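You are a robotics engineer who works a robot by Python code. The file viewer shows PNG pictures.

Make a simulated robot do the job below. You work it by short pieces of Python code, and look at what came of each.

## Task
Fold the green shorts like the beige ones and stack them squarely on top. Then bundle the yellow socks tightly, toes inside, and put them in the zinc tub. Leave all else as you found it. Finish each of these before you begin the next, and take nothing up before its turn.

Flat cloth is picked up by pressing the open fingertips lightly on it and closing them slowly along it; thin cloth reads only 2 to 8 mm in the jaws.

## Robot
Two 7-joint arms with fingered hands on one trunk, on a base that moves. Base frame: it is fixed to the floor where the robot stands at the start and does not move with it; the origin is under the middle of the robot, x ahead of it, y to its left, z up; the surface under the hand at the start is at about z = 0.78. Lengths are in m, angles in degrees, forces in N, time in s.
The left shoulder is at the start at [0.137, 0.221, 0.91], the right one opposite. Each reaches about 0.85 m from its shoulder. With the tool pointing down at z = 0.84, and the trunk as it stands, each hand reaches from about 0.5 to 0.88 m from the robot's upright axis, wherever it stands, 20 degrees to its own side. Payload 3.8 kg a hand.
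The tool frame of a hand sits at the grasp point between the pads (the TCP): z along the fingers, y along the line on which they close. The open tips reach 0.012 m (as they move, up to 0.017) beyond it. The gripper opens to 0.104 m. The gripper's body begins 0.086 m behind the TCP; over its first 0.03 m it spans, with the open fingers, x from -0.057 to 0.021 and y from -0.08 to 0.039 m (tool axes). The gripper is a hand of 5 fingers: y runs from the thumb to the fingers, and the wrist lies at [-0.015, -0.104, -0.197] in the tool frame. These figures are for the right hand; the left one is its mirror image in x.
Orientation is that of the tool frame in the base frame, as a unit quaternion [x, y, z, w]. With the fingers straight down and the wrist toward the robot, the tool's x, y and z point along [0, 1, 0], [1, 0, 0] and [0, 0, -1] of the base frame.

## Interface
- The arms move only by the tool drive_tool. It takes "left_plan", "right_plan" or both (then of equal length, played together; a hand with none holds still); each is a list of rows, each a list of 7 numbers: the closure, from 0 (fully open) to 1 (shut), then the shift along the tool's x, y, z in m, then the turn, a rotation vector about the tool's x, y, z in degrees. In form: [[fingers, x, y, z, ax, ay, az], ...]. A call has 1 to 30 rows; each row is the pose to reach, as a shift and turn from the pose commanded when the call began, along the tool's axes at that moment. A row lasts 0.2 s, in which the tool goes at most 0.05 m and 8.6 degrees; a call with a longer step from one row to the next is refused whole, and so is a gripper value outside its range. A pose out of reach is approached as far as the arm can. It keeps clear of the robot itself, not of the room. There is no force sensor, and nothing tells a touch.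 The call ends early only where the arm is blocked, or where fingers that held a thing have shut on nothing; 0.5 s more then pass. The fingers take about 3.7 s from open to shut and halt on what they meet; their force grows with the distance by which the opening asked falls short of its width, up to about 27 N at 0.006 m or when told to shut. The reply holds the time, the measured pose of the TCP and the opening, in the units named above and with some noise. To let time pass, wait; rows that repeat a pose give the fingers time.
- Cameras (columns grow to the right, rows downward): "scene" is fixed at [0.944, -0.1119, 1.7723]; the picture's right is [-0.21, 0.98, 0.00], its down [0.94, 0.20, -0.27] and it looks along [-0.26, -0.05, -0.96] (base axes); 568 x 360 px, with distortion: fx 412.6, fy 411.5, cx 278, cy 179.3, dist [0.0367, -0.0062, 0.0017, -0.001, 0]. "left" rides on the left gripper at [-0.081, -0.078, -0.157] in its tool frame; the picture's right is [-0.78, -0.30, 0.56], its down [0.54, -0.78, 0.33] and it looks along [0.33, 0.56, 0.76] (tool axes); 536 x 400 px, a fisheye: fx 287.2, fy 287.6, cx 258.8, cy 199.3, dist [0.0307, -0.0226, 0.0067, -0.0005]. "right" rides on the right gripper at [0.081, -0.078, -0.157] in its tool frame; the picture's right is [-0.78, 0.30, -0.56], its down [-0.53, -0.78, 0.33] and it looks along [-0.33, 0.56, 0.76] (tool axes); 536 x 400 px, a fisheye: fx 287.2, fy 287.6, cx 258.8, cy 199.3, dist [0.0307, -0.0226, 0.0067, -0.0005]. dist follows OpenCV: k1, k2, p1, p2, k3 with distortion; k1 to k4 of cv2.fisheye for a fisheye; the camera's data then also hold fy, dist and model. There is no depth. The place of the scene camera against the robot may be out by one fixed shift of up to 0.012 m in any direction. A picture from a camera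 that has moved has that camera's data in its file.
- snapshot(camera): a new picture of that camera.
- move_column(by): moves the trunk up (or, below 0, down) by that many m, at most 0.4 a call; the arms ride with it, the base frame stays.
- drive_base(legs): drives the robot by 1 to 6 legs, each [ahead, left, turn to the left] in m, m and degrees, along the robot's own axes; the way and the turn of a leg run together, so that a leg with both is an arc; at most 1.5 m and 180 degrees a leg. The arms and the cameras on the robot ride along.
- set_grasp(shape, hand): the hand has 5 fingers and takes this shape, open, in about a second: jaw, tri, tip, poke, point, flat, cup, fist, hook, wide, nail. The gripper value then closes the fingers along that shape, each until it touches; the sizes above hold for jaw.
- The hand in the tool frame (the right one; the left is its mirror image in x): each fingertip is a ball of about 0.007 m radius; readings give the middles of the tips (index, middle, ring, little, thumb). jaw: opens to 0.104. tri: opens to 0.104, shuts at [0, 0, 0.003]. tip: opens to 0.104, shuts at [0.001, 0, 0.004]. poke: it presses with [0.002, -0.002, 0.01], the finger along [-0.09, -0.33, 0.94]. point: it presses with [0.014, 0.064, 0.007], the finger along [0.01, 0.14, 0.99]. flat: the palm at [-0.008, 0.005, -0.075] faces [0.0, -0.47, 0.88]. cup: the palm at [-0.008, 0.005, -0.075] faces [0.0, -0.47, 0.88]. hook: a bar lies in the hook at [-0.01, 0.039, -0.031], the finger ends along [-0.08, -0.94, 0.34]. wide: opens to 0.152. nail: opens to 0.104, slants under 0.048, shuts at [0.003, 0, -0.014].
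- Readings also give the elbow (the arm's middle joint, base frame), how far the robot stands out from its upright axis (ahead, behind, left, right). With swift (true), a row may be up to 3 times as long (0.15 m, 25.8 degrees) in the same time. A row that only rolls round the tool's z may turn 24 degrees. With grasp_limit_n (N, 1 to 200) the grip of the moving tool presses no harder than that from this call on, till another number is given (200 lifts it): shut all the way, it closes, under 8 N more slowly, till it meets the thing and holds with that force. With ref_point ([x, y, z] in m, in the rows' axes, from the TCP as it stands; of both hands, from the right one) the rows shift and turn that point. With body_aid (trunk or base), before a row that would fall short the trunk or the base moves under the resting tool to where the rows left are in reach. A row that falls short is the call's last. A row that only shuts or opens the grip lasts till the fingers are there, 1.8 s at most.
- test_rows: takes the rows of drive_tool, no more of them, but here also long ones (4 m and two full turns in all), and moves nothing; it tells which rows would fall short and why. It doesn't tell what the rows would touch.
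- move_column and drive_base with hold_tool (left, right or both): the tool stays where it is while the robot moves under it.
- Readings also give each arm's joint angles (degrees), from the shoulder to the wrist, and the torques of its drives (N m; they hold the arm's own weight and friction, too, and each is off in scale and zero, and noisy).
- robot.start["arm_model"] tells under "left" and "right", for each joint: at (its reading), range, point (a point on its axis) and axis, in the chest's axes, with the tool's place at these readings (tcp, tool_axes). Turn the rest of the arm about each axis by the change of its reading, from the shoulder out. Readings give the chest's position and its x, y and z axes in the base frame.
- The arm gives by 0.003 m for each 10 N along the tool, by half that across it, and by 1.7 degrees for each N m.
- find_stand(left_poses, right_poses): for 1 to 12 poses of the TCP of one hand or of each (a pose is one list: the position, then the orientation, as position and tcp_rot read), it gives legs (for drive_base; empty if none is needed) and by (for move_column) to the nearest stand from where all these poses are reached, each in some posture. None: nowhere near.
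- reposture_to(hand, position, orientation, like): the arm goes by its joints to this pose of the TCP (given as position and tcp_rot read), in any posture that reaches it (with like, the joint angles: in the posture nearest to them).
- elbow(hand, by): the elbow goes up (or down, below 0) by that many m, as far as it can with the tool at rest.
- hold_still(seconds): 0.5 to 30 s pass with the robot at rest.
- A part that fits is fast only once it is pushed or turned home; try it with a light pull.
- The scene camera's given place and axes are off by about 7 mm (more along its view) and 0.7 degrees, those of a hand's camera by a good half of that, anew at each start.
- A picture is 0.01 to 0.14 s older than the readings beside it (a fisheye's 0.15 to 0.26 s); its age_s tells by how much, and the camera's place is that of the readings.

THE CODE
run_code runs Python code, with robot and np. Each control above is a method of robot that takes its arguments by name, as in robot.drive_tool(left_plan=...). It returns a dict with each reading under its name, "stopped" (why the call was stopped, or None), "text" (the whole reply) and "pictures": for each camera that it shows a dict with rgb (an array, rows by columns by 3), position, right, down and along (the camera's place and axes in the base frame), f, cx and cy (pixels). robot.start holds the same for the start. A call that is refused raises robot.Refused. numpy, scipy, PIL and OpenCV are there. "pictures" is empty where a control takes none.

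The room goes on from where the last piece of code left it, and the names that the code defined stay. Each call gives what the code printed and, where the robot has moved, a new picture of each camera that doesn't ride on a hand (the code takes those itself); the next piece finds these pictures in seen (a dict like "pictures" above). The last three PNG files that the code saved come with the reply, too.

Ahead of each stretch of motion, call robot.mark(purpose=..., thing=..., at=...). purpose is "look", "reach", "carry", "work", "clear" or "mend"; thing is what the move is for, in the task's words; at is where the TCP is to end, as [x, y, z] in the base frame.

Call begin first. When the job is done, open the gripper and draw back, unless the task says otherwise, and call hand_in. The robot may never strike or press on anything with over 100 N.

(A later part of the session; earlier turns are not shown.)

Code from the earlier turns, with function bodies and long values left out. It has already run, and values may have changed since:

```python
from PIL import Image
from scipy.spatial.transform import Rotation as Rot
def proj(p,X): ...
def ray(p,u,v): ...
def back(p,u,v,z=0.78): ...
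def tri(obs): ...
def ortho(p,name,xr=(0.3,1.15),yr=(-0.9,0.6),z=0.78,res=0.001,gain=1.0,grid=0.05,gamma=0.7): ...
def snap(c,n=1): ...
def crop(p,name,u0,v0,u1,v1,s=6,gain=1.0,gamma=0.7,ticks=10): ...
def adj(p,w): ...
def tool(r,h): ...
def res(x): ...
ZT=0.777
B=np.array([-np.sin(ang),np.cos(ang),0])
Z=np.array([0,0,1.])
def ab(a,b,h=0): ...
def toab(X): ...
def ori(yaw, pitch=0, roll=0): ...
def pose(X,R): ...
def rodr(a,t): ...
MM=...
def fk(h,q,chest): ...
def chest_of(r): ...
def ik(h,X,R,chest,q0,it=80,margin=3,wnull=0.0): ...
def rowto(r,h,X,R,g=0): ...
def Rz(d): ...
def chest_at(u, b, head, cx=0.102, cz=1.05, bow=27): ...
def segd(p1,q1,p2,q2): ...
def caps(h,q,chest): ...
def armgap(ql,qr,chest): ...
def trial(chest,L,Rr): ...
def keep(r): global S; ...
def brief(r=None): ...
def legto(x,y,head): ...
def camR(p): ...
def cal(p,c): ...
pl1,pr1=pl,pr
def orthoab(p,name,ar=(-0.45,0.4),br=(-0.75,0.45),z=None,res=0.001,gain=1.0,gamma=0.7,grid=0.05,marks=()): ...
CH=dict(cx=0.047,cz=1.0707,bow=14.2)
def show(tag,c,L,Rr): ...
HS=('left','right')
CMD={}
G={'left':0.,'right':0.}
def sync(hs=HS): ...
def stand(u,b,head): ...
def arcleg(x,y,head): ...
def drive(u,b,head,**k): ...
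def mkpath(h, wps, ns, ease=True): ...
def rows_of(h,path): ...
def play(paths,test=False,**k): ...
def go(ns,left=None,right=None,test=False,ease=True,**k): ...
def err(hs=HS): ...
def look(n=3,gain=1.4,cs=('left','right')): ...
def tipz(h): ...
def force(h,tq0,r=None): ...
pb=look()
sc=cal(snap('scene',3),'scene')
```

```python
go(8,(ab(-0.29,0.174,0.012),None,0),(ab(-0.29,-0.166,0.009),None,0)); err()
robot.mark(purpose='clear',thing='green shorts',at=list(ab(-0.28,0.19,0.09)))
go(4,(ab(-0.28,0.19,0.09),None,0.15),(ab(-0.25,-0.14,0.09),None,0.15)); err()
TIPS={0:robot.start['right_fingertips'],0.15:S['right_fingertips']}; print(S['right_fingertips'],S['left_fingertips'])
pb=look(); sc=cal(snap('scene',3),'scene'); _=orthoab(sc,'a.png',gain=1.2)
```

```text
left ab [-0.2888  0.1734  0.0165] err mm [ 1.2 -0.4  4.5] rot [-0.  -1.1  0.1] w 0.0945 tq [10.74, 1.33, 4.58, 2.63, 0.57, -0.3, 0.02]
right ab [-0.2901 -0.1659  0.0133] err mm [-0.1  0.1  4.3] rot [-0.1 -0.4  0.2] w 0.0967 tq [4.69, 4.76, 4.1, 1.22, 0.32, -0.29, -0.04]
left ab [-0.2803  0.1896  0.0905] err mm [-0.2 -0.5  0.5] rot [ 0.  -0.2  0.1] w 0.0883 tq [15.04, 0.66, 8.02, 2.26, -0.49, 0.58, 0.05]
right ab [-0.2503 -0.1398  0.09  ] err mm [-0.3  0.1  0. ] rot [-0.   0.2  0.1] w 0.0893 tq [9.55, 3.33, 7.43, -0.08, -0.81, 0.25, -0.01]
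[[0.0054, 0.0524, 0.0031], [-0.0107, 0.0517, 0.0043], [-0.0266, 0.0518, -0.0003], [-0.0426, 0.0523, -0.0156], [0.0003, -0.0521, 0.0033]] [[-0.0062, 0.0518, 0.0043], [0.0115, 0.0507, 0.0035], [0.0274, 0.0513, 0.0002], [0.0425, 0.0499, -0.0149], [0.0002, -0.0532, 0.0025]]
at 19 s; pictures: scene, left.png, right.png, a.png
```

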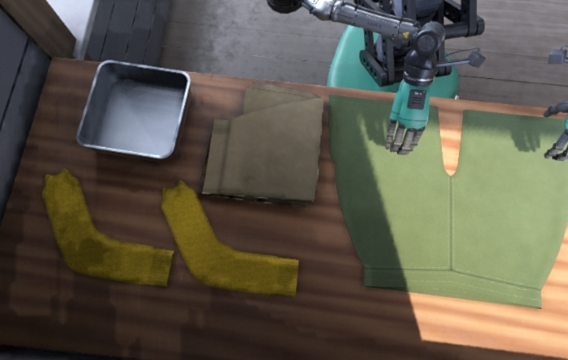

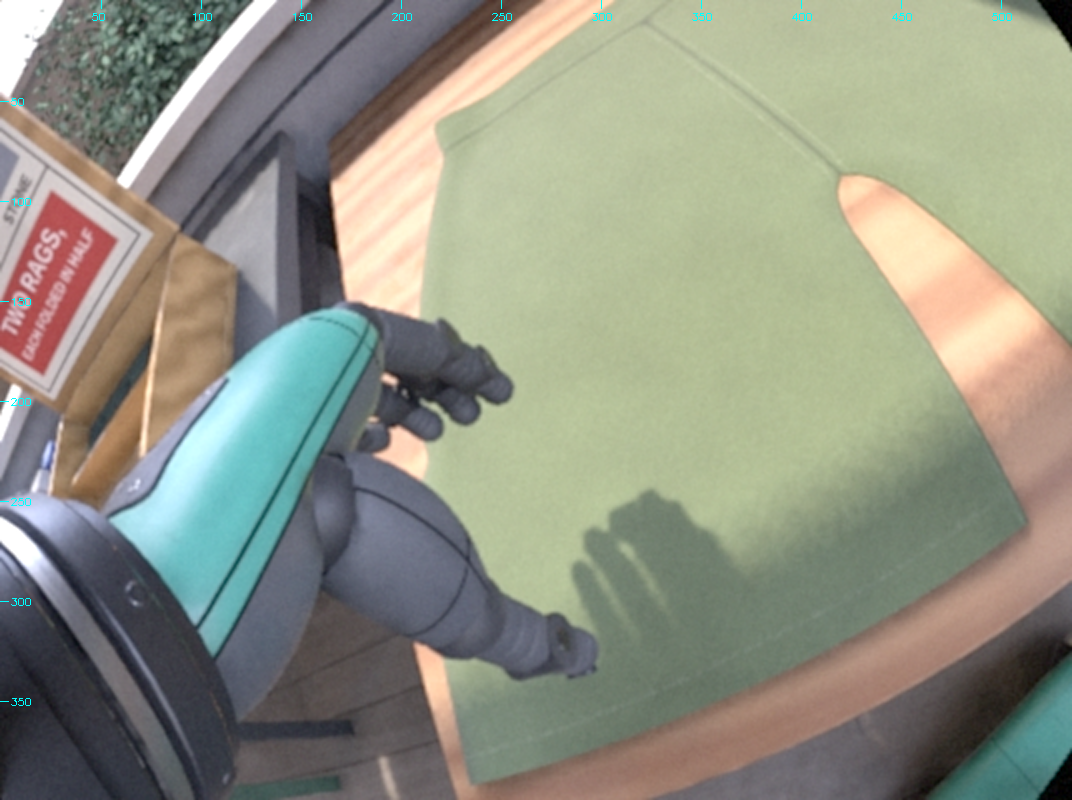

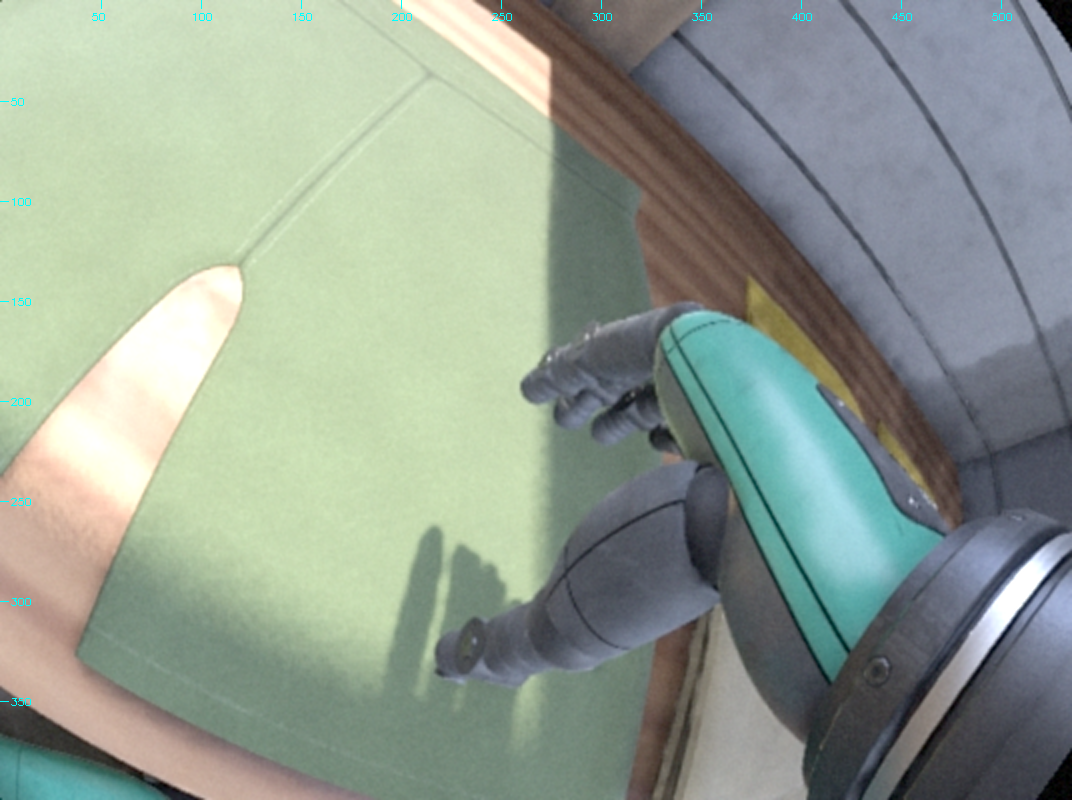

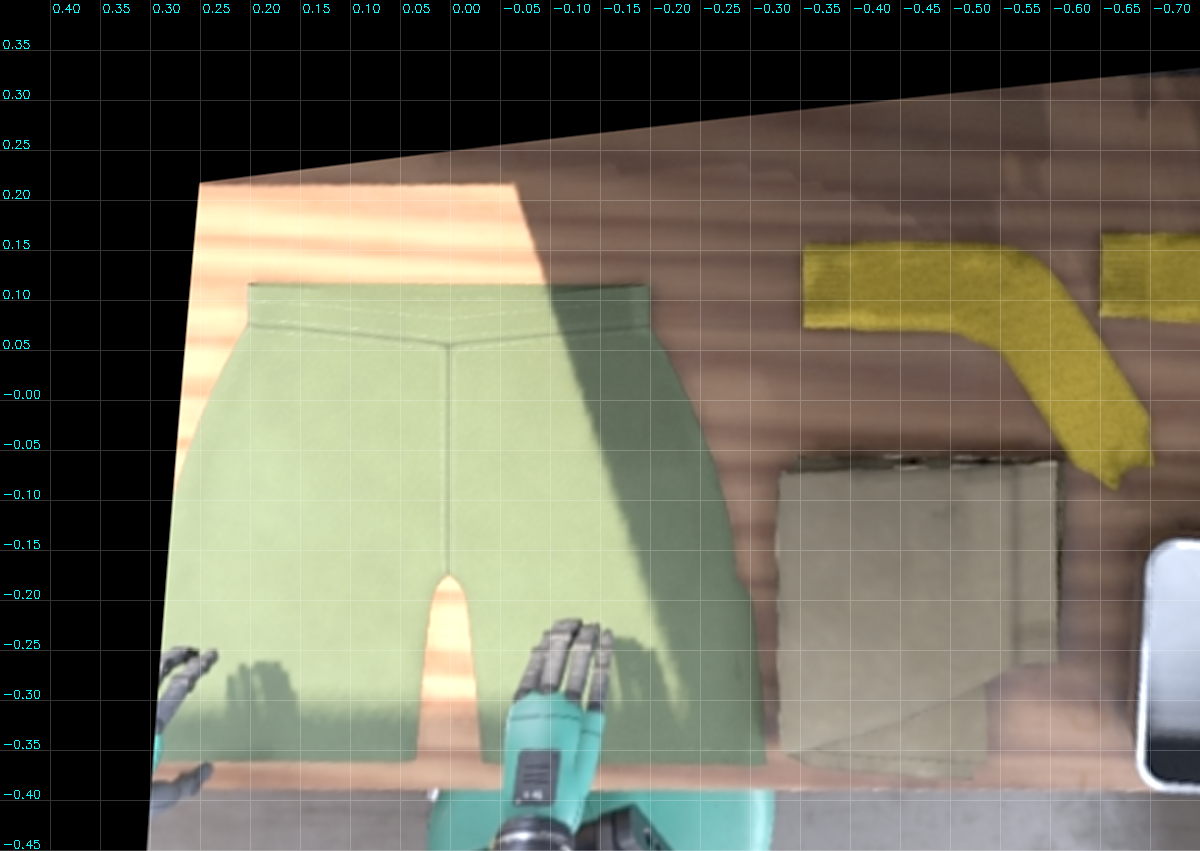

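```python
# base outline in robot frame
def torob(X,b3): return Rz(-b3[2])@(np.asarray(X)-[b3[0],b3[1],0])
b1=[-0.1215,0.0832,34.5]
X,e=tri([(cal(pl1,'left'),442,388),(cal(pr1,'right'),76,371)]); print(torob(X,b1),e)
X,e=tri([(cal(pl1,'left'),442,388),(cal(pr1,'right'),95,396)]); print(torob(X,b1),e)
for uv in[(440,398),(480,368),(535,333)]: print('L',[torob(back(cal(pl1,'left'),*uv,z),b1)[:2] for z in(0.1,0.2,0.3)])
for uv in[(1,326),(50,357),(90,398)]: print('R',[torob(back(cal(pr1,'right'),*uv,z),b1)[:2] for z in(0.1,0.2,0.3)])
def o2(y,roll=0,pitch=0): return ori(y+5.7,pitch,roll)
g0=((ab(-0.33,0.306,0.013),o2(-5)),(ab(0.085,0.193,0.013),o2(-8)))
g1=((ab(-0.312,-0.28,0.05),o2(5,45)),(ab(0.067,-0.175,0.045),o2(8,60)))
qs={h:np.array(S[h+'_joint angles']) for h in MM}
for u in(0.04,0.08):
  for head in(15,25,35):
    print('start',u,head,[show(b,chest_at(u,b,head,**CH),*g0) for b in(-0.05,0.0,0.05,0.1)])
for u in(0.06,0.10):
  for head in(25,35,45):
    print('  end',u,head,[show(b,chest_at(u,b,head,**CH),*g1) for b in(-0.6,-0.55,-0.5,-0.4)])
```

```text
[ 0.7523 -0.0164  2.4046] [0.047807382946603576, 0.047807382946603506]
[0.6928 0.0244 2.0557] [0.016522432170877635, 0.016522432170877666]
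L [array([0.1733, 0.1999]), array([0.2021, 0.19  ]), array([0.2309, 0.1802])]
L [array([0.2048, 0.0416]), array([0.2306, 0.047 ]), array([0.2564, 0.0523])]
L [array([ 0.2025, -0.1744]), array([ 0.2285, -0.1484]), array([ 0.2545, -0.1223])]
R [array([0.2033, 0.1057]), array([0.2251, 0.0849]), array([0.2468, 0.0641])]
R [array([ 0.2033, -0.0883]), array([ 0.2251, -0.0907]), array([ 0.2468, -0.0932])]
R [array([ 0.1331, -0.2645]), array([ 0.1615, -0.2503]), array([ 0.1899, -0.2361])]
start 0.04 15 ['-0.05: eL0 (132,-50) eR69 (20,-57) g0.21', '0.0: eL0 (136,-57) eR46 (20,-58) g0.20', '0.05: eL0 (139,-65) eR26 (20,-59) g0.19', '0.1: eL0 (140,-74) eR6 (11,-57) g0.14']
start 0.04 25 ['-0.05: eL0 (124,-57) eR37 (20,-61) g0.22', '0.0: eL0 (128,-63) eR17 (17,-61) g0.20', '0.05: eL0 (131,-69) eR0 (29,-67) g0.20', '0.1: eL0 (131,-75) eR0 (47,-71) g0.20']
start 0.04 35 ['-0.05: eL0 (116,-61) eR6 (11,-62) g0.20', '0.0: eL0 (119,-65) eR0 (40,-72) g0.23', '0.05: eL0 (122,-69) eR0 (55,-75) g0.22', '0.1: eL0 (123,-74) eR0 (65,-76) g0.20']
start 0.08 15 ['-0.05: eL0 (139,-45) eR53 (20,-61) g0.23', '0.0: eL10 (141,-54) eR21 (20,-63) g0.21', '0.05: eL21 (141,-64) eR0 (18,-64) g0.18', '0.1: eL24 (141,-76) eR0 (44,-72) g0.20']
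start 0.08 25 ['-0.05: eL0 (132,-54) eR13 (16,-64) g0.22', '0.0: eL0 (136,-61) eR0 (35,-72) g0.23', '0.05: eL0 (139,-68) eR0 (53,-77) g0.24', '0.1: eL0 (139,-76) eR0 (64,-78) g0.22']
start 0.08 35 ['-0.05: eL0 (124,-60) eR0 (42,-77) g0.24', '0.0: eL0 (128,-64) eR0 (59,-80) g0.25', '0.05: eL0 (130,-70) eR0 (70,-81) g0.24', '0.1: eL0 (131,-75) eR0 (78,-81) g0.21']
  end 0.06 25 ['-0.6: eL0 (128,-110) eR50 (18,-13) g0.10', '-0.55: eL0 (125,-112) eR17 (11,-21) g0.06', '-0.5: eL0 (121,-112) eR0 (28,-25) g0.07', '-0.4: eL0 (109,-111) eR0 (56,-27) g0.04']
  end 0.06 35 ['-0.6: eL0 (120,-105) eR8 (11,-20) g0.08', '-0.55: eL0 (117,-111) eR0 (39,-22) g0.11', '-0.5: eL0 (114,-112) eR0 (54,-22) g0.09', '-0.4: eL0 (102,-112) eR0 (71,-21) g0.03']
  end 0.06 45 ['-0.6: eL0 (111,-100) eR0 (45,-20) g0.13', '-0.55: eL0 (109,-105) eR0 (59,-20) g0.11', '-0.5: eL0 (106,-109) eR0 (69,-19) g0.08', '-0.4: eL14 (99,-112) eR0 (80,-12) g0.03']
  end 0.1 25 ['-0.6: eL0 (136,-112) eR15 (11,-17) g0.10', '-0.55: eL0 (133,-112) eR0 (34,-21) g0.12', '-0.5: eL0 (129,-112) eR0 (52,-23) g0.11', '-0.4: eL0 (116,-112) eR0 (71,-24) g0.06']
  end 0.1 35 ['-0.6: eL0 (128,-109) eR0 (42,-20) g0.15', '-0.55: eL0 (126,-112) eR0 (58,-23) g0.14', '-0.5: eL0 (122,-112) eR0 (69,-23) g0.11', '-0.4: eL0 (110,-111) eR0 (83,-19) g0.04']
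  end 0.1 45 ['-0.6: eL0 (120,-104) eR0 (61,-23) g0.16', '-0.55: eL0 (118,-109) eR0 (72,-23) g0.13', '-0.5: eL0 (115,-112) eR0 (80,-21) g0.09', '-0.4: eL12 (107,-112) eR0 (92,-11) g0.02']
at 19 s; pictures: none, as the robot has not moved
```

```python
def xfer(X,R,fr,to):
    # pose riding with the base from stand fr (x,y,head) to stand to
    d=to[2]-fr[2]; return Rz(d)@(np.asarray(X)-[fr[0],fr[1],0])+[to[0],to[1],0],Rot.from_euler('z',d,degrees=True)*R
ST1=(0.05,0.04,31)
now=S['robot x, y, heading']; tgt=stand(*ST1)
pl_=xfer(ab(-0.33,0.295,0.07),o2(-5),tgt,now); pr_=xfer(ab(0.08,0.185,0.07),o2(-8),tgt,now)
robot.mark(purpose='reach',thing='green shorts, left hem and waist corners',at=list(ab(0.08,0.185,0.07)))
t=go(8,(*pl_,0.58),(*pr_,0.58),test=True)
if 'every row' in t:
    go(8,(*pl_,0.58),(*pr_,0.58)); drive(*ST1); brief(); print(S['left_fingertips'],S['right_fingertips'])
    pb=look(); _=np.hstack([orthoab(pb['left'],None,ar=(-0.45,-0.2),br=(0.15,0.4),res=0.0004,z=0.781),orthoab(pb['right'],None,ar=(-0.05,0.2),br=(0.05,0.3),res=0.0004,z=0.781)]); Image.fromarray(_).save('a.png')
```

```text
left max step 0.0185 2.9
right max step 0.0385 3.4
every row is in reach
left fingertips at the last pose, as now bent (base frame): [[0.394, 0.336, 0.843], [0.398, 0.352, 0.844], [0.403, 0.368, 0.848], [0.405, 0.384, 0.863], [0.294, 0.365, 0.844]]
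right fingertips at the last pose, as now bent (base frame): [[0.787, 0.176, 0.844], [0.781, 0.16, 0.844], [0.777, 0.145, 0.848], [0.773, 0.129, 0.864], [0.685, 0.2, 0.845]]
left [0.3798, 0.5285, 0.8464] ab [-0.329   0.2976  0.0694] w 0.0422 q [81.3, 44.8, -71.0, 128.1, 53.2, -74.8, 44.3] elb [0.0171, 0.7369, 0.983]
right [0.7985, 0.4601, 0.8465] ab [0.0809 0.188  0.0695] w 0.0431 q [90.4, 26.9, -64.3, 53.7, 36.1, -80.0, 62.4] elb [0.504, 0.1811, 1.0111]
base [0.0286, 0.2376, 36.8] chest [0.0614, 0.2609, 1.0715] [0.7756, 0.5824, -0.2436] t 23.2 [0.8, 0.38, 0.47, 0.4]
[[-0.0061, 0.0291, 0.0041], [0.0114, 0.029, 0.0034], [0.0277, 0.03, -0.0005], [0.0421, 0.0323, -0.0121], [0.0007, -0.0286, 0.0031]] [[0.0064, 0.0282, 0.0042], [-0.0109, 0.0291, 0.004], [-0.0267, 0.0299, -0.0002], [-0.0423, 0.0318, -0.0119], [0.0002, -0.0299, 0.0026]]
at 23 s; pictures: scene, left.png, right.png, a.png
```

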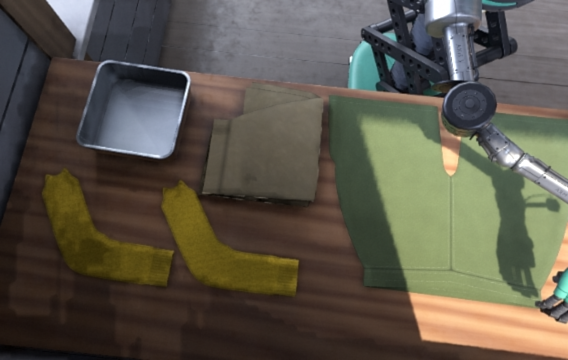

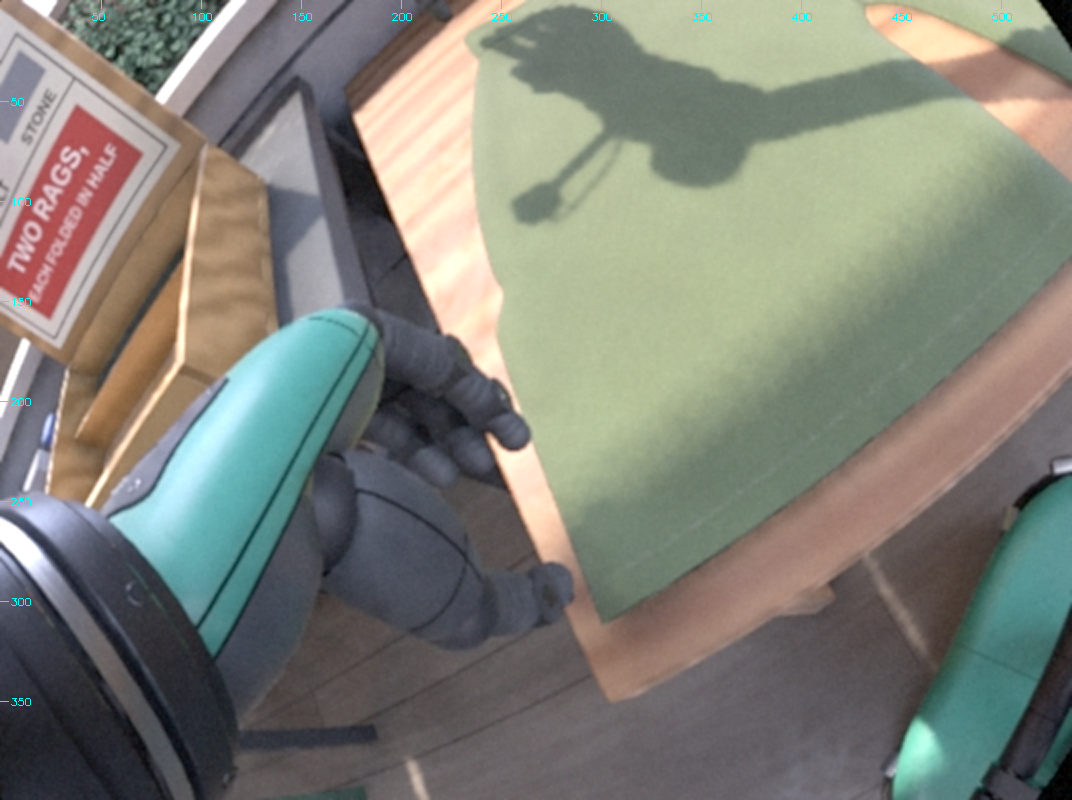

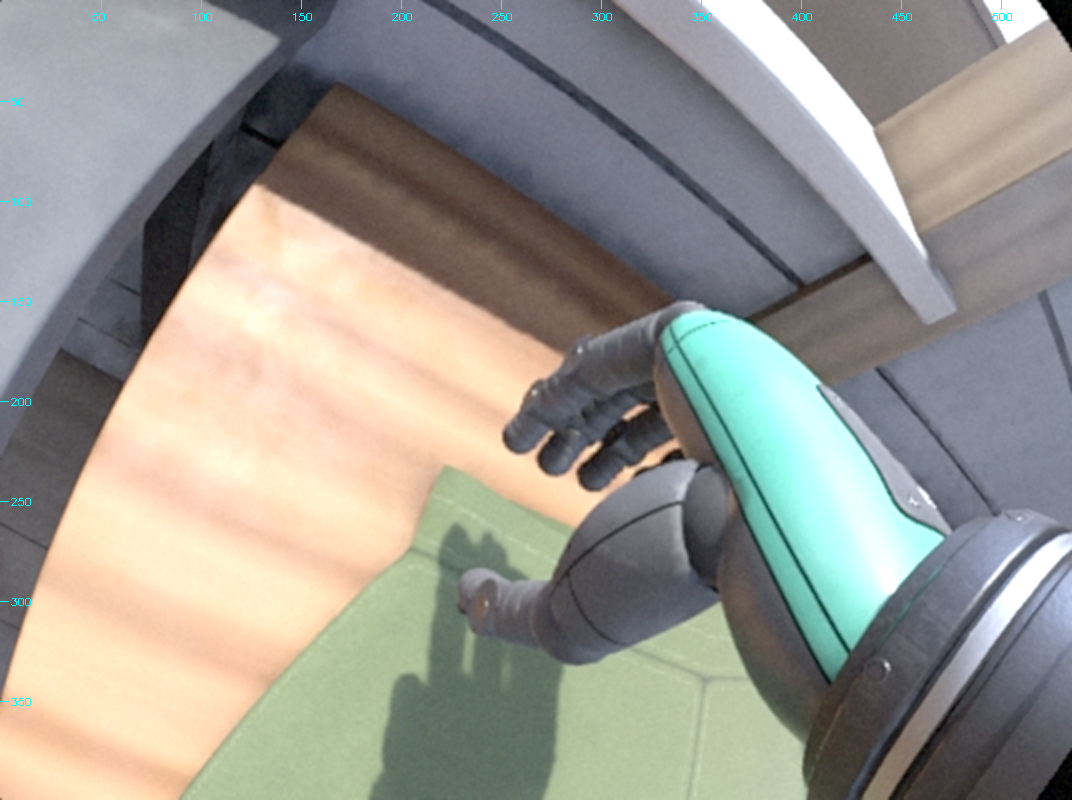

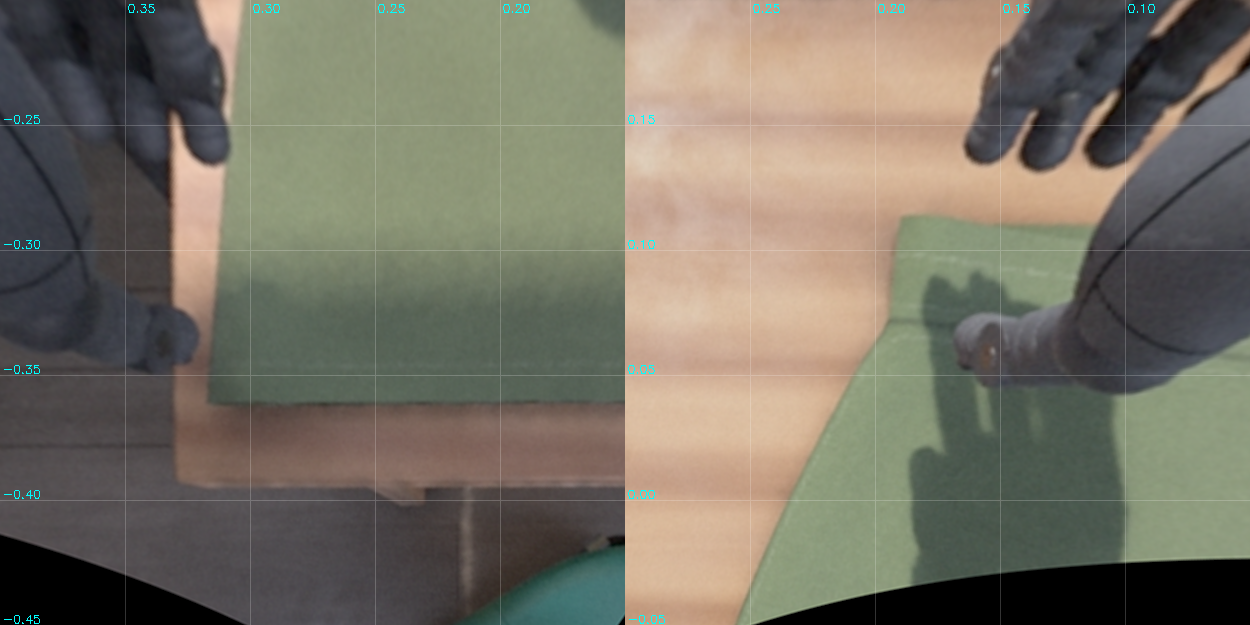

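```python
GP={'left':np.array([-0.325,0.302]),'right':np.array([0.074,0.184])}
robot.mark(purpose='reach',thing='green shorts, left hem and waist corners',at=list(ab(*GP['right'],0.012)))
go(4,(ab(*GP['left'],0.019),o2(-5),0.58),(ab(*GP['right'],0.019),o2(-8),0.58)); err()
T0={h:S[h+'_joint torques'] for h in HS}
def dz(h): return S[h+'_position'][2]-CMD[h][0][2]
def touch(hs,step=0.0025,lim=0.0,thr=0.0016,fthr=2.5):
    # lower until the arm gives or the torques show a light press
    T0={h:S[h+'_joint torques'] for h in hs}; d0={h:dz(h) for h in hs}; act=list(hs)
    while act:
        go(1,**{h:(CMD[h][0]-step*Z,None,None) for h in act})
        for h in list(act):
            f=force(h,T0[h]); e=dz(h)-d0[h]
            print(h,'cmd h %.4f meas %.4f give %.1f'%(CMD[h][0][2]-ZT,S[h+'_position'][2]-ZT,e*1e3),f,S[h+'_grip_width'])
            if (e>thr and f[2]>fthr*0.6) or e>2*thr or f[2]>2*fthr or CMD[h][0][2]-ZT-step<lim: act.remove(h)
touch(HS,lim=0.004)
pb=look()
```

```text
left ab [-0.3257  0.3017  0.0197] err mm [-0.7 -0.3  0.7] rot [0.2 0.  0.3] w 0.0422 tq [11.73, 1.32, 7.2, 3.18, -0.42, 0.56, 0.08]
right ab [0.0731 0.1832 0.0195] err mm [-0.9 -0.8  0.5] rot [ 0.2 -0.   0. ] w 0.0431 tq [18.43, 1.47, 5.79, 2.53, -0.72, 0.31, 0.05]
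left cmd h 0.0165 meas 0.0186 give 1.4 [-0.2 -0.3  3.5] 0.0425
right cmd h 0.0165 meas 0.0172 give 0.2 [ 0.2  0.2 -0.1] 0.0431
left cmd h 0.0140 meas 0.0182 give 3.5 [-0.3  0.3  5.8] 0.0437
right cmd h 0.0140 meas 0.0149 give 0.4 [0.3 0.2 0.1] 0.0431
right cmd h 0.0115 meas 0.0136 give 1.6 [1.1 0.1 1.9] 0.0443
right cmd h 0.0090 meas 0.0131 give 3.6 [1.7 0.9 4.2] 0.044
at 27 s; pictures: scene, left.png, right.png
```

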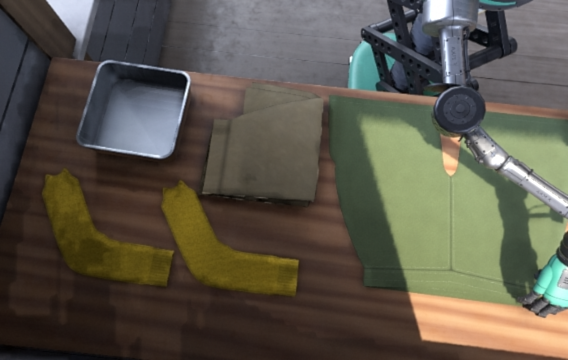

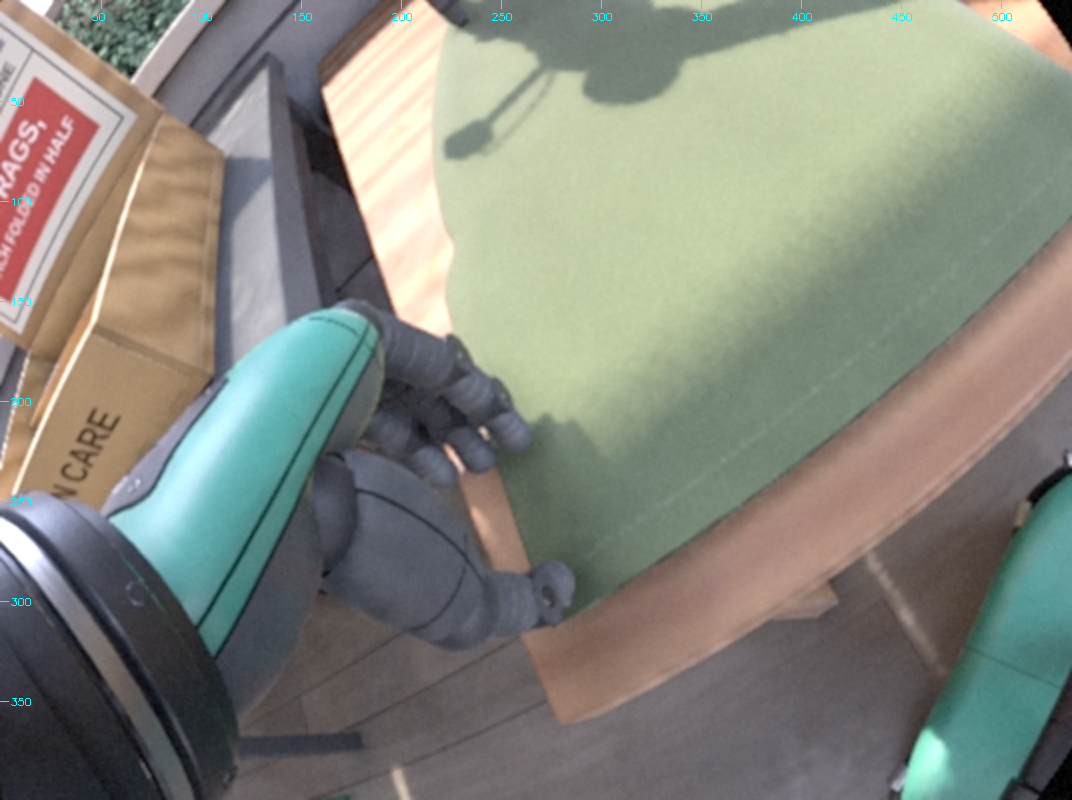

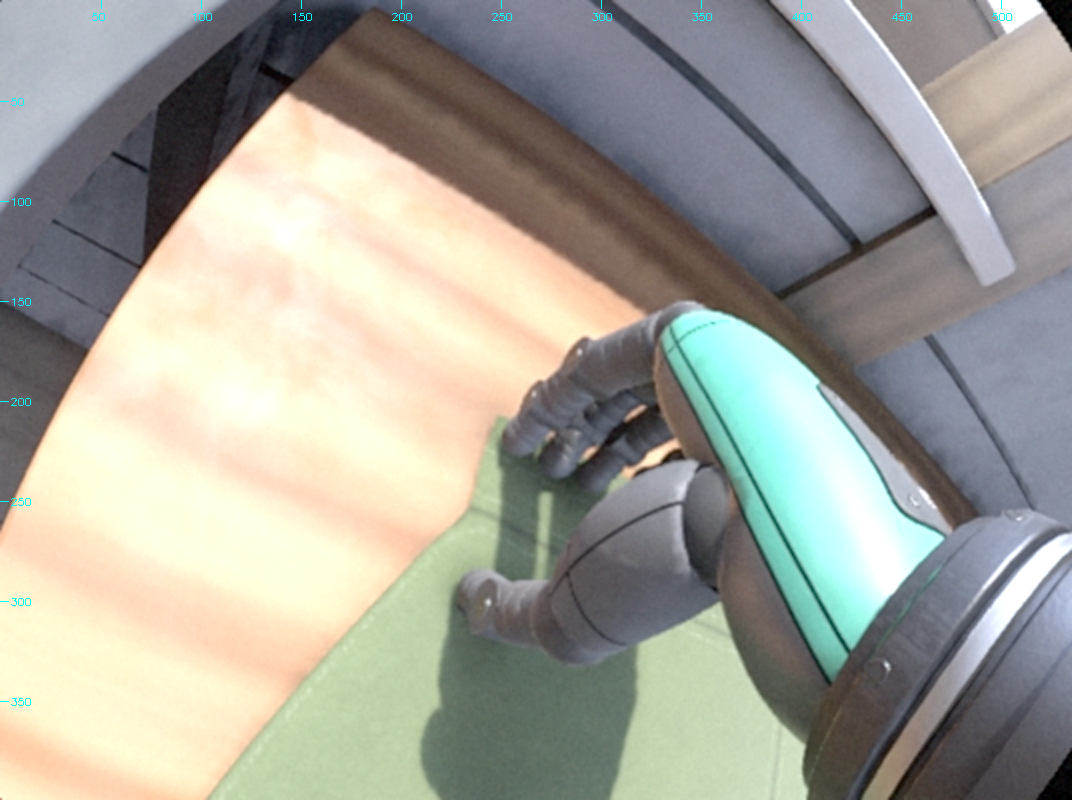

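```python
def pinch(spec,n=10,**k):
    # spec: hand -> shift along tool y during closing
    P={}
    for h,s in spec.items():
        X,R=CMD[h]; g0=G[h]; y=R.apply([0,1,0]); y[2]=0; y/=np.linalg.norm(y)
        P[h]=[(X+y*s*min(1,(i+1)/(n-1)),R,g0+(1-g0)*(i+1)/n) for i in range(n)]
        P[h]+=[P[h][-1]]*2
    return play(P,**k)
robot.mark(purpose='work',thing='green shorts (pinch the corners)',at=list(ab(0.055,0.187,0.01)))
pinch({'left':0.019,'right':-0.019}); err(); print(S['left_fingertips'],S['right_fingertips'])
pb=look()
```

```text
left ab [-0.3071  0.2989  0.0184] err mm [-0.9 -1.6  4.4] rot [ 0.1 -0.4 -0.3] w 0.0028 tq [10.27, 1.69, 4.61, 1.69, 0.01, -0.15, -0.06]
right ab [0.0545 0.1857 0.014 ] err mm [-0.6 -1.   5. ] rot [ 0.2 -0.3  0.1] w 0.0 tq [14.38, 0.27, 4.28, 1.7, 0.13, -0.18, -0.09]
[[-0.0038, 0.0107, 0.0037], [0.0125, 0.0072, 0.0019], [0.0274, 0.0047, -0.0006], [0.0419, 0.006, -0.0126], [0.0047, 0.0019, -0.0021]] [[0.0056, 0.0071, 0.0048], [-0.011, 0.0039, 0.0036], [-0.0268, 0.0005, 0.0003], [-0.0435, 0.0018, -0.012], [-0.001, -0.0024, 0.0043]]
at 31 s; pictures: scene, left.png, right.png
```

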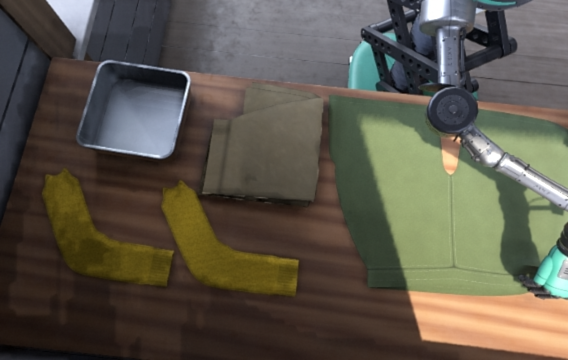

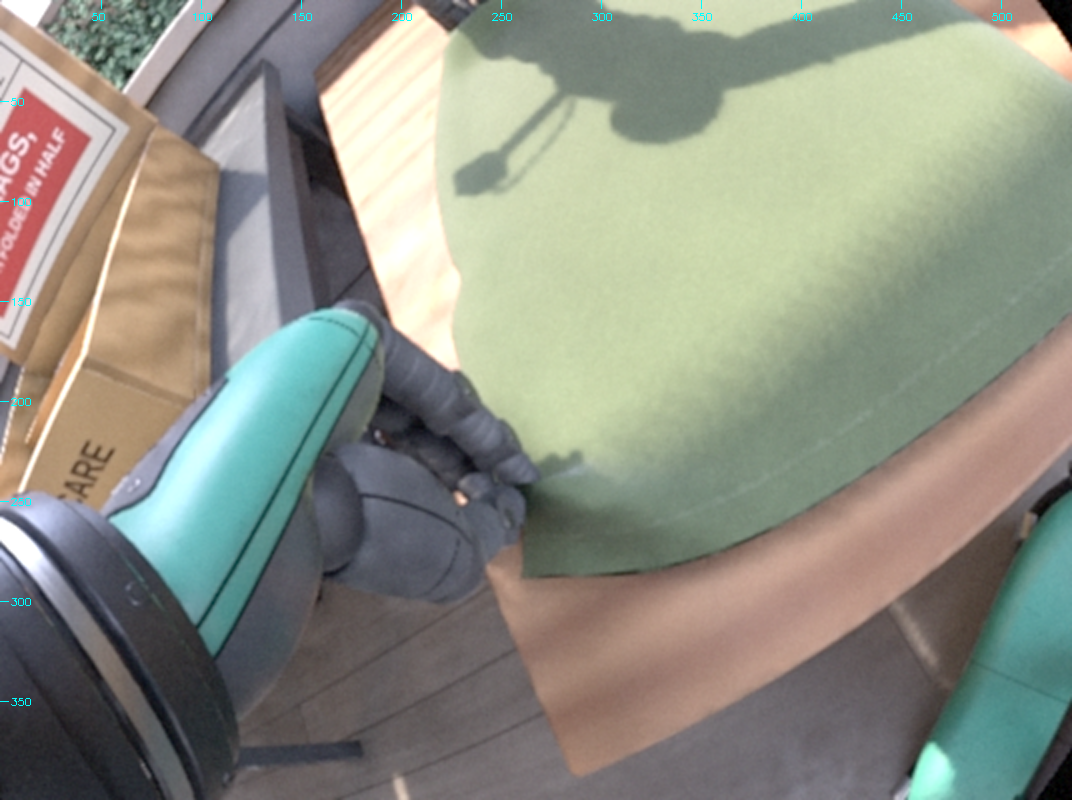

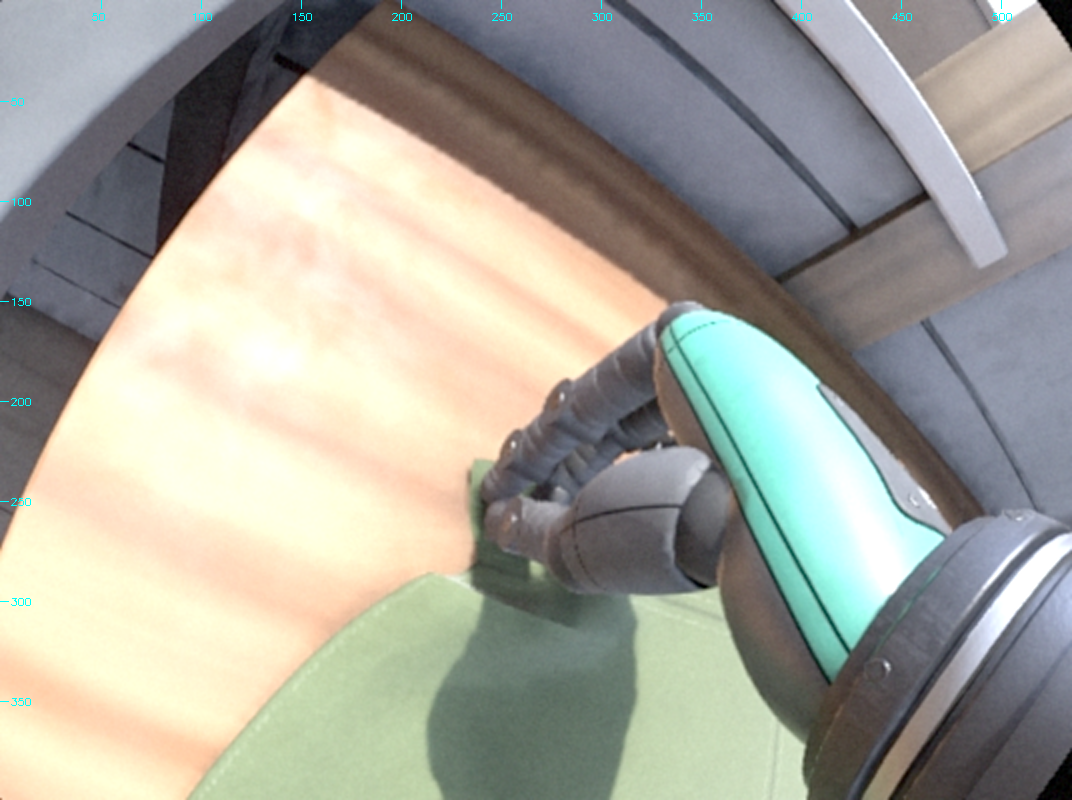

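```python
pl=snap('left',6); pr=snap('right',6)
crop(pl,'a.png',200,190,360,320,s=7,gain=1.6); crop(pr,'b.png',180,190,340,340,s=7,gain=1.3)
sc=cal(snap('scene',3),'scene'); _=orthoab(sc,'c.png',gain=1.2,ar=(-0.42,0.2),br=(-0.35,0.33),res=0.0007)
```

```text
at 31 s; pictures: a.png, b.png, c.png
```

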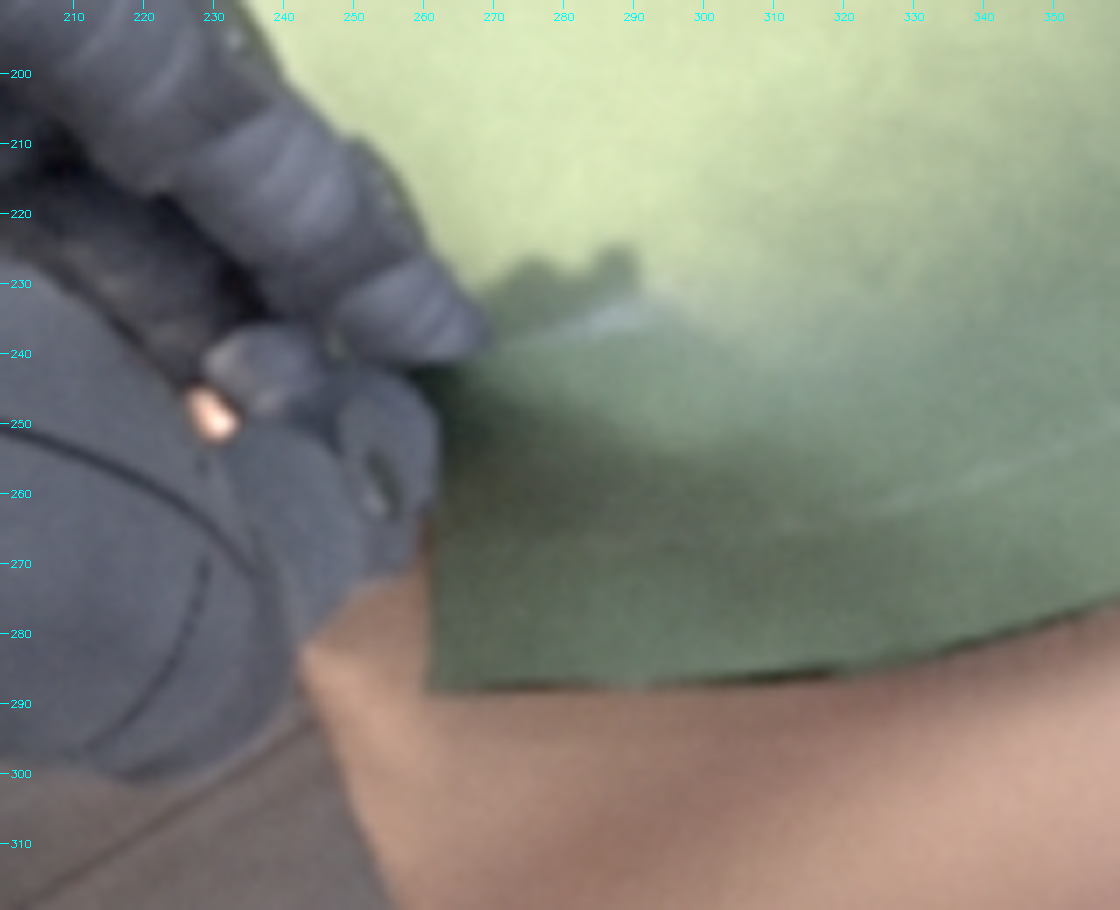

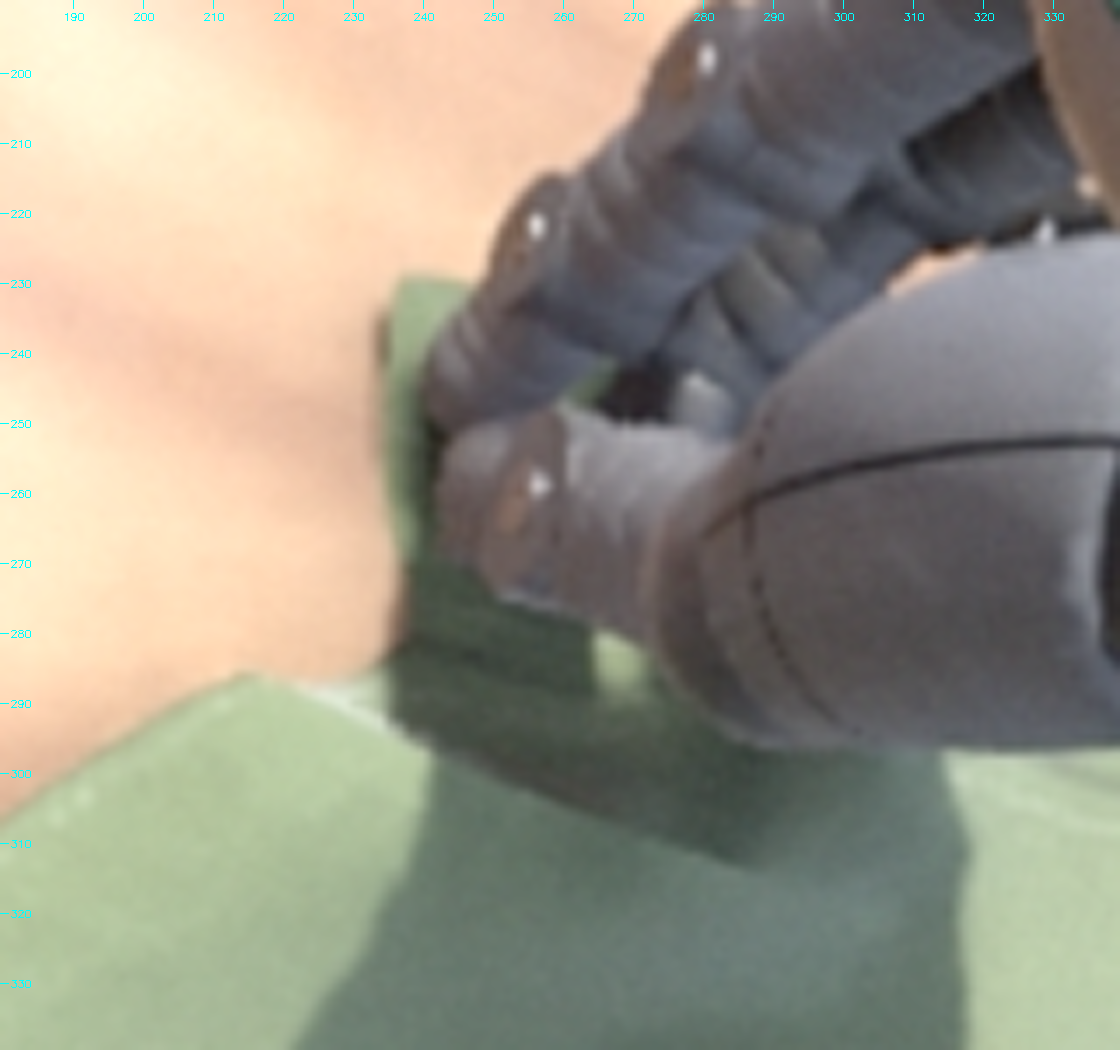

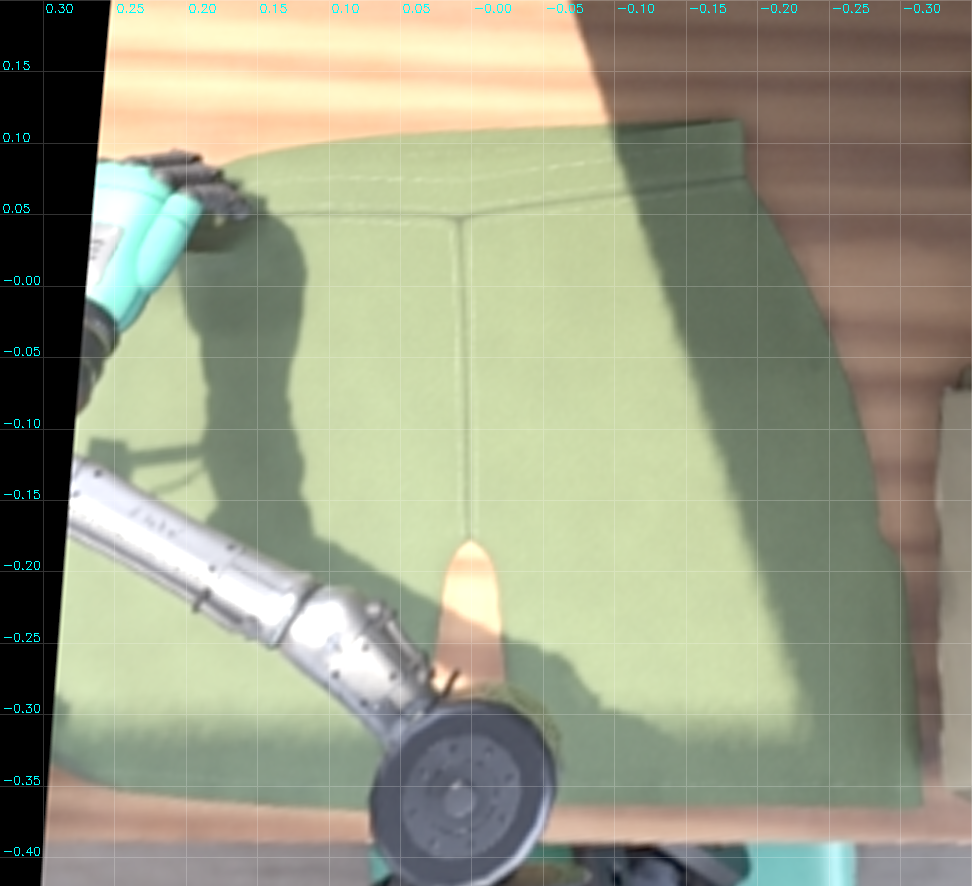

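```python
robot.mark(purpose='mend',thing='green shorts, waist corner',at=list(ab(0.061,0.186,0.01)))
P={'right':mkpath('right',[(ab(0.061,0.186,0.0105),o2(-8),0.3),(ab(0.061,0.186,0.0095),o2(-8,0,3),0.3)],[13,3],ease=False)}
play(P); err(); print(S['right_fingertips'])
pb=look(cs=('right',)); sc=cal(snap('scene',3),'scene'); _=orthoab(sc,'c.png',gain=1.2,ar=(-0.42,0.2),br=(-0.35,0.33),res=0.0007)
```

```text
left ab [-0.3066  0.2995  0.0186] err mm [-0.4 -0.9  4.6] rot [ 0.1 -0.4 -0.2] w 0.0028 tq [9.84, 1.66, 4.45, 2.09, 0.1, -0.31, -0.06]
right ab [0.0584 0.1865 0.0142] err mm [-2.6  0.3  4.7] rot [0.1 0.4 0.1] w 0.053 tq [15.5, 2.39, 4.98, 0.37, -0.88, 0.15, -0.08]
[[0.0061, 0.0323, 0.004], [-0.0112, 0.036, 0.0035], [-0.0284, 0.0325, -0.0003], [-0.0421, 0.033, -0.0117], [0.0, -0.0331, 0.0025]]
at 36 s; pictures: scene, right.png, c.png
```

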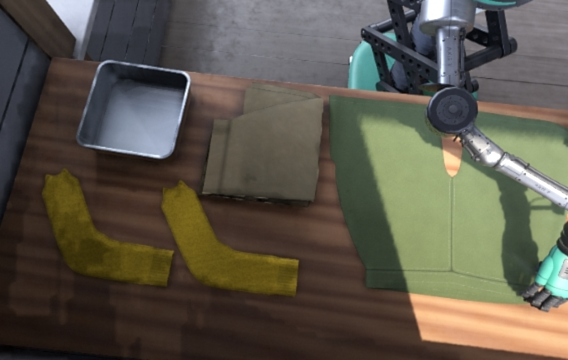

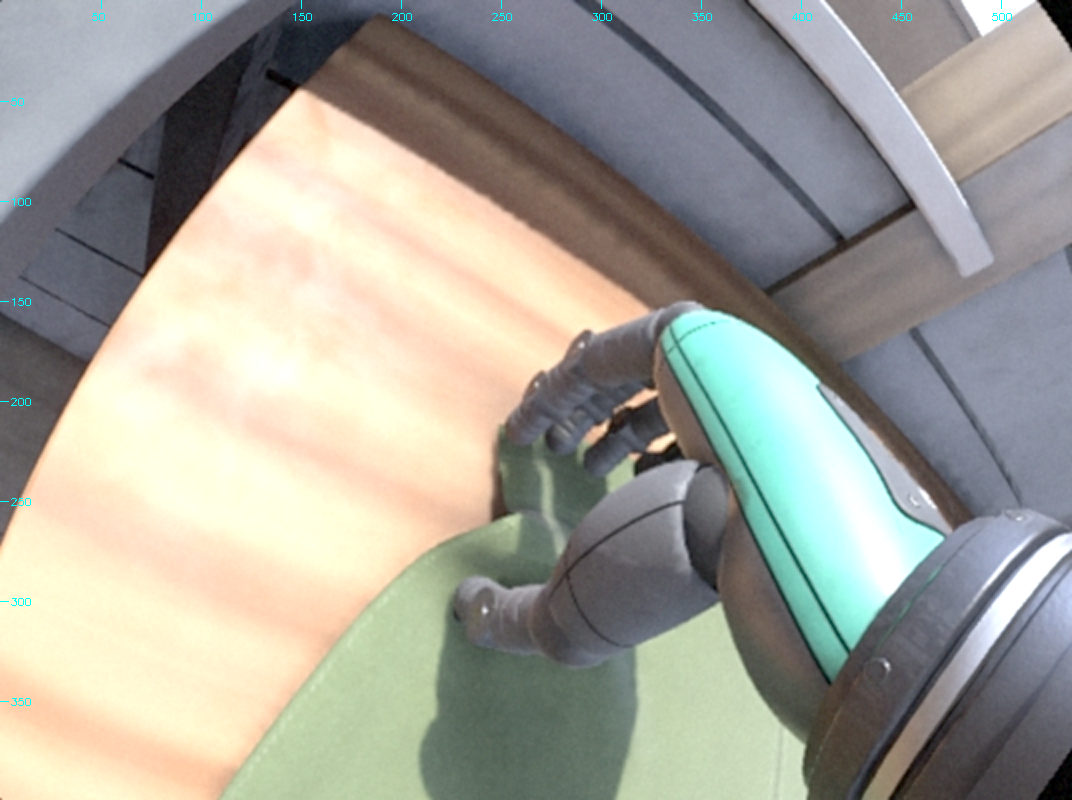

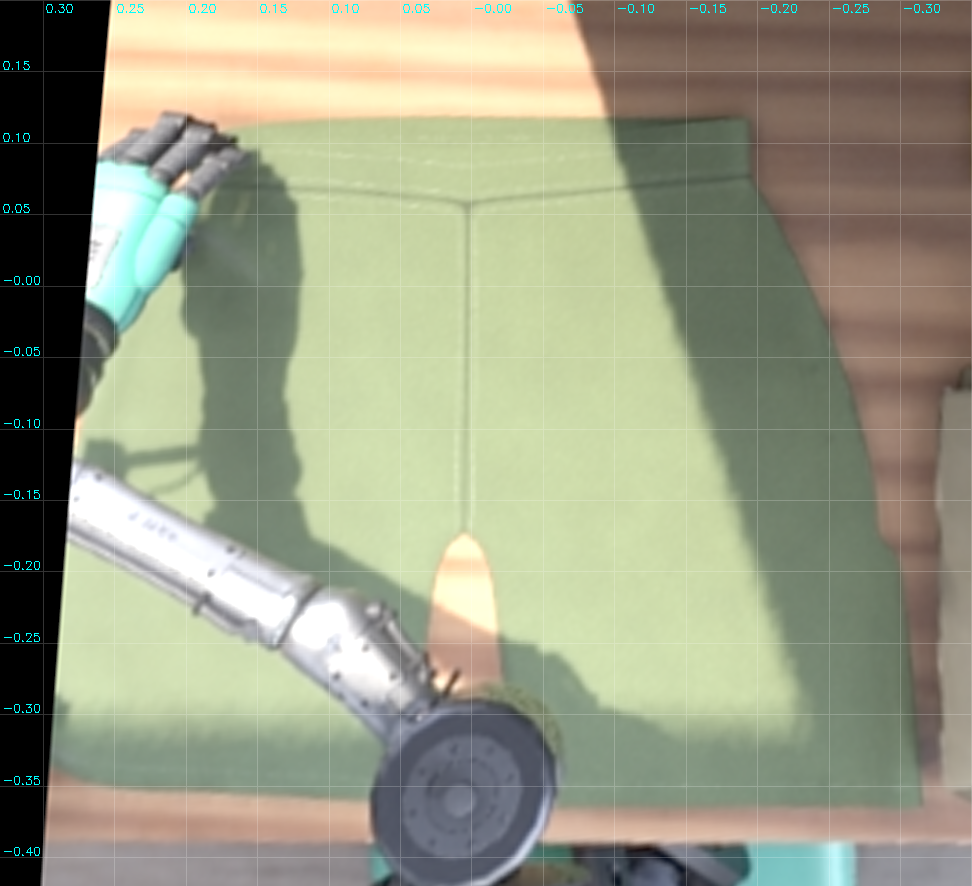

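```python
G['right']=0.45
robot.mark(purpose='work',thing='green shorts (pinch the waist corner)',at=list(ab(0.04,0.189,0.01)))
pinch({'right':-0.021},n=11); err(); print(S['right_fingertips'])
pr=snap('right',4); crop(pr,'b.png',180,190,340,340,s=6,gain=1.3)
if S['right_grip_width']>0.0015:
    robot.mark(purpose='work',thing='green shorts (fold left leg onto right)',at=list(ab(0.042,0.18,0.045)))
    go(3,(CMD['left'][0]+0.035*Z-0.008*B,None,1),(CMD['right'][0]+0.035*Z-0.008*B,None,1)); err()
    pb=look()
```

```text
left ab [-0.3065  0.2995  0.0186] err mm [-0.3 -0.9  4.6] rot [ 0.1 -0.4 -0.2] w 0.0028 tq [9.88, 1.46, 4.4, 1.86, 0.02, -0.16, -0.03]
right ab [0.0393 0.1879 0.0123] err mm [-0.8 -1.1  2.8] rot [-0.  -0.2  0.1] w 0.0059 tq [15.68, 1.04, 5.57, 1.79, -0.34, 0.01, 0.0]
[[0.0008, 0.0117, 0.0035], [-0.0114, 0.0116, 0.0034], [-0.0267, 0.0054, 0.0009], [-0.042, 0.0068, -0.0124], [-0.002, -0.0016, 0.0003]]
left ab [-0.3066  0.2923  0.0493] err mm [-0.5 -0.1  0.3] rot [ 0.1  0.1 -0.2] w 0.0028 tq [13.49, 0.23, 7.68, 2.52, -0.31, 0.61, 0.02]
right ab [0.0392 0.1804 0.0456] err mm [-0.9 -0.6  1.1] rot [ 0.1 -0.1  0.1] w 0.0025 tq [18.35, 0.77, 6.8, 1.39, -0.82, 0.18, -0.07]
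at 41 s; pictures: scene, b.png, left.png, right.png
```

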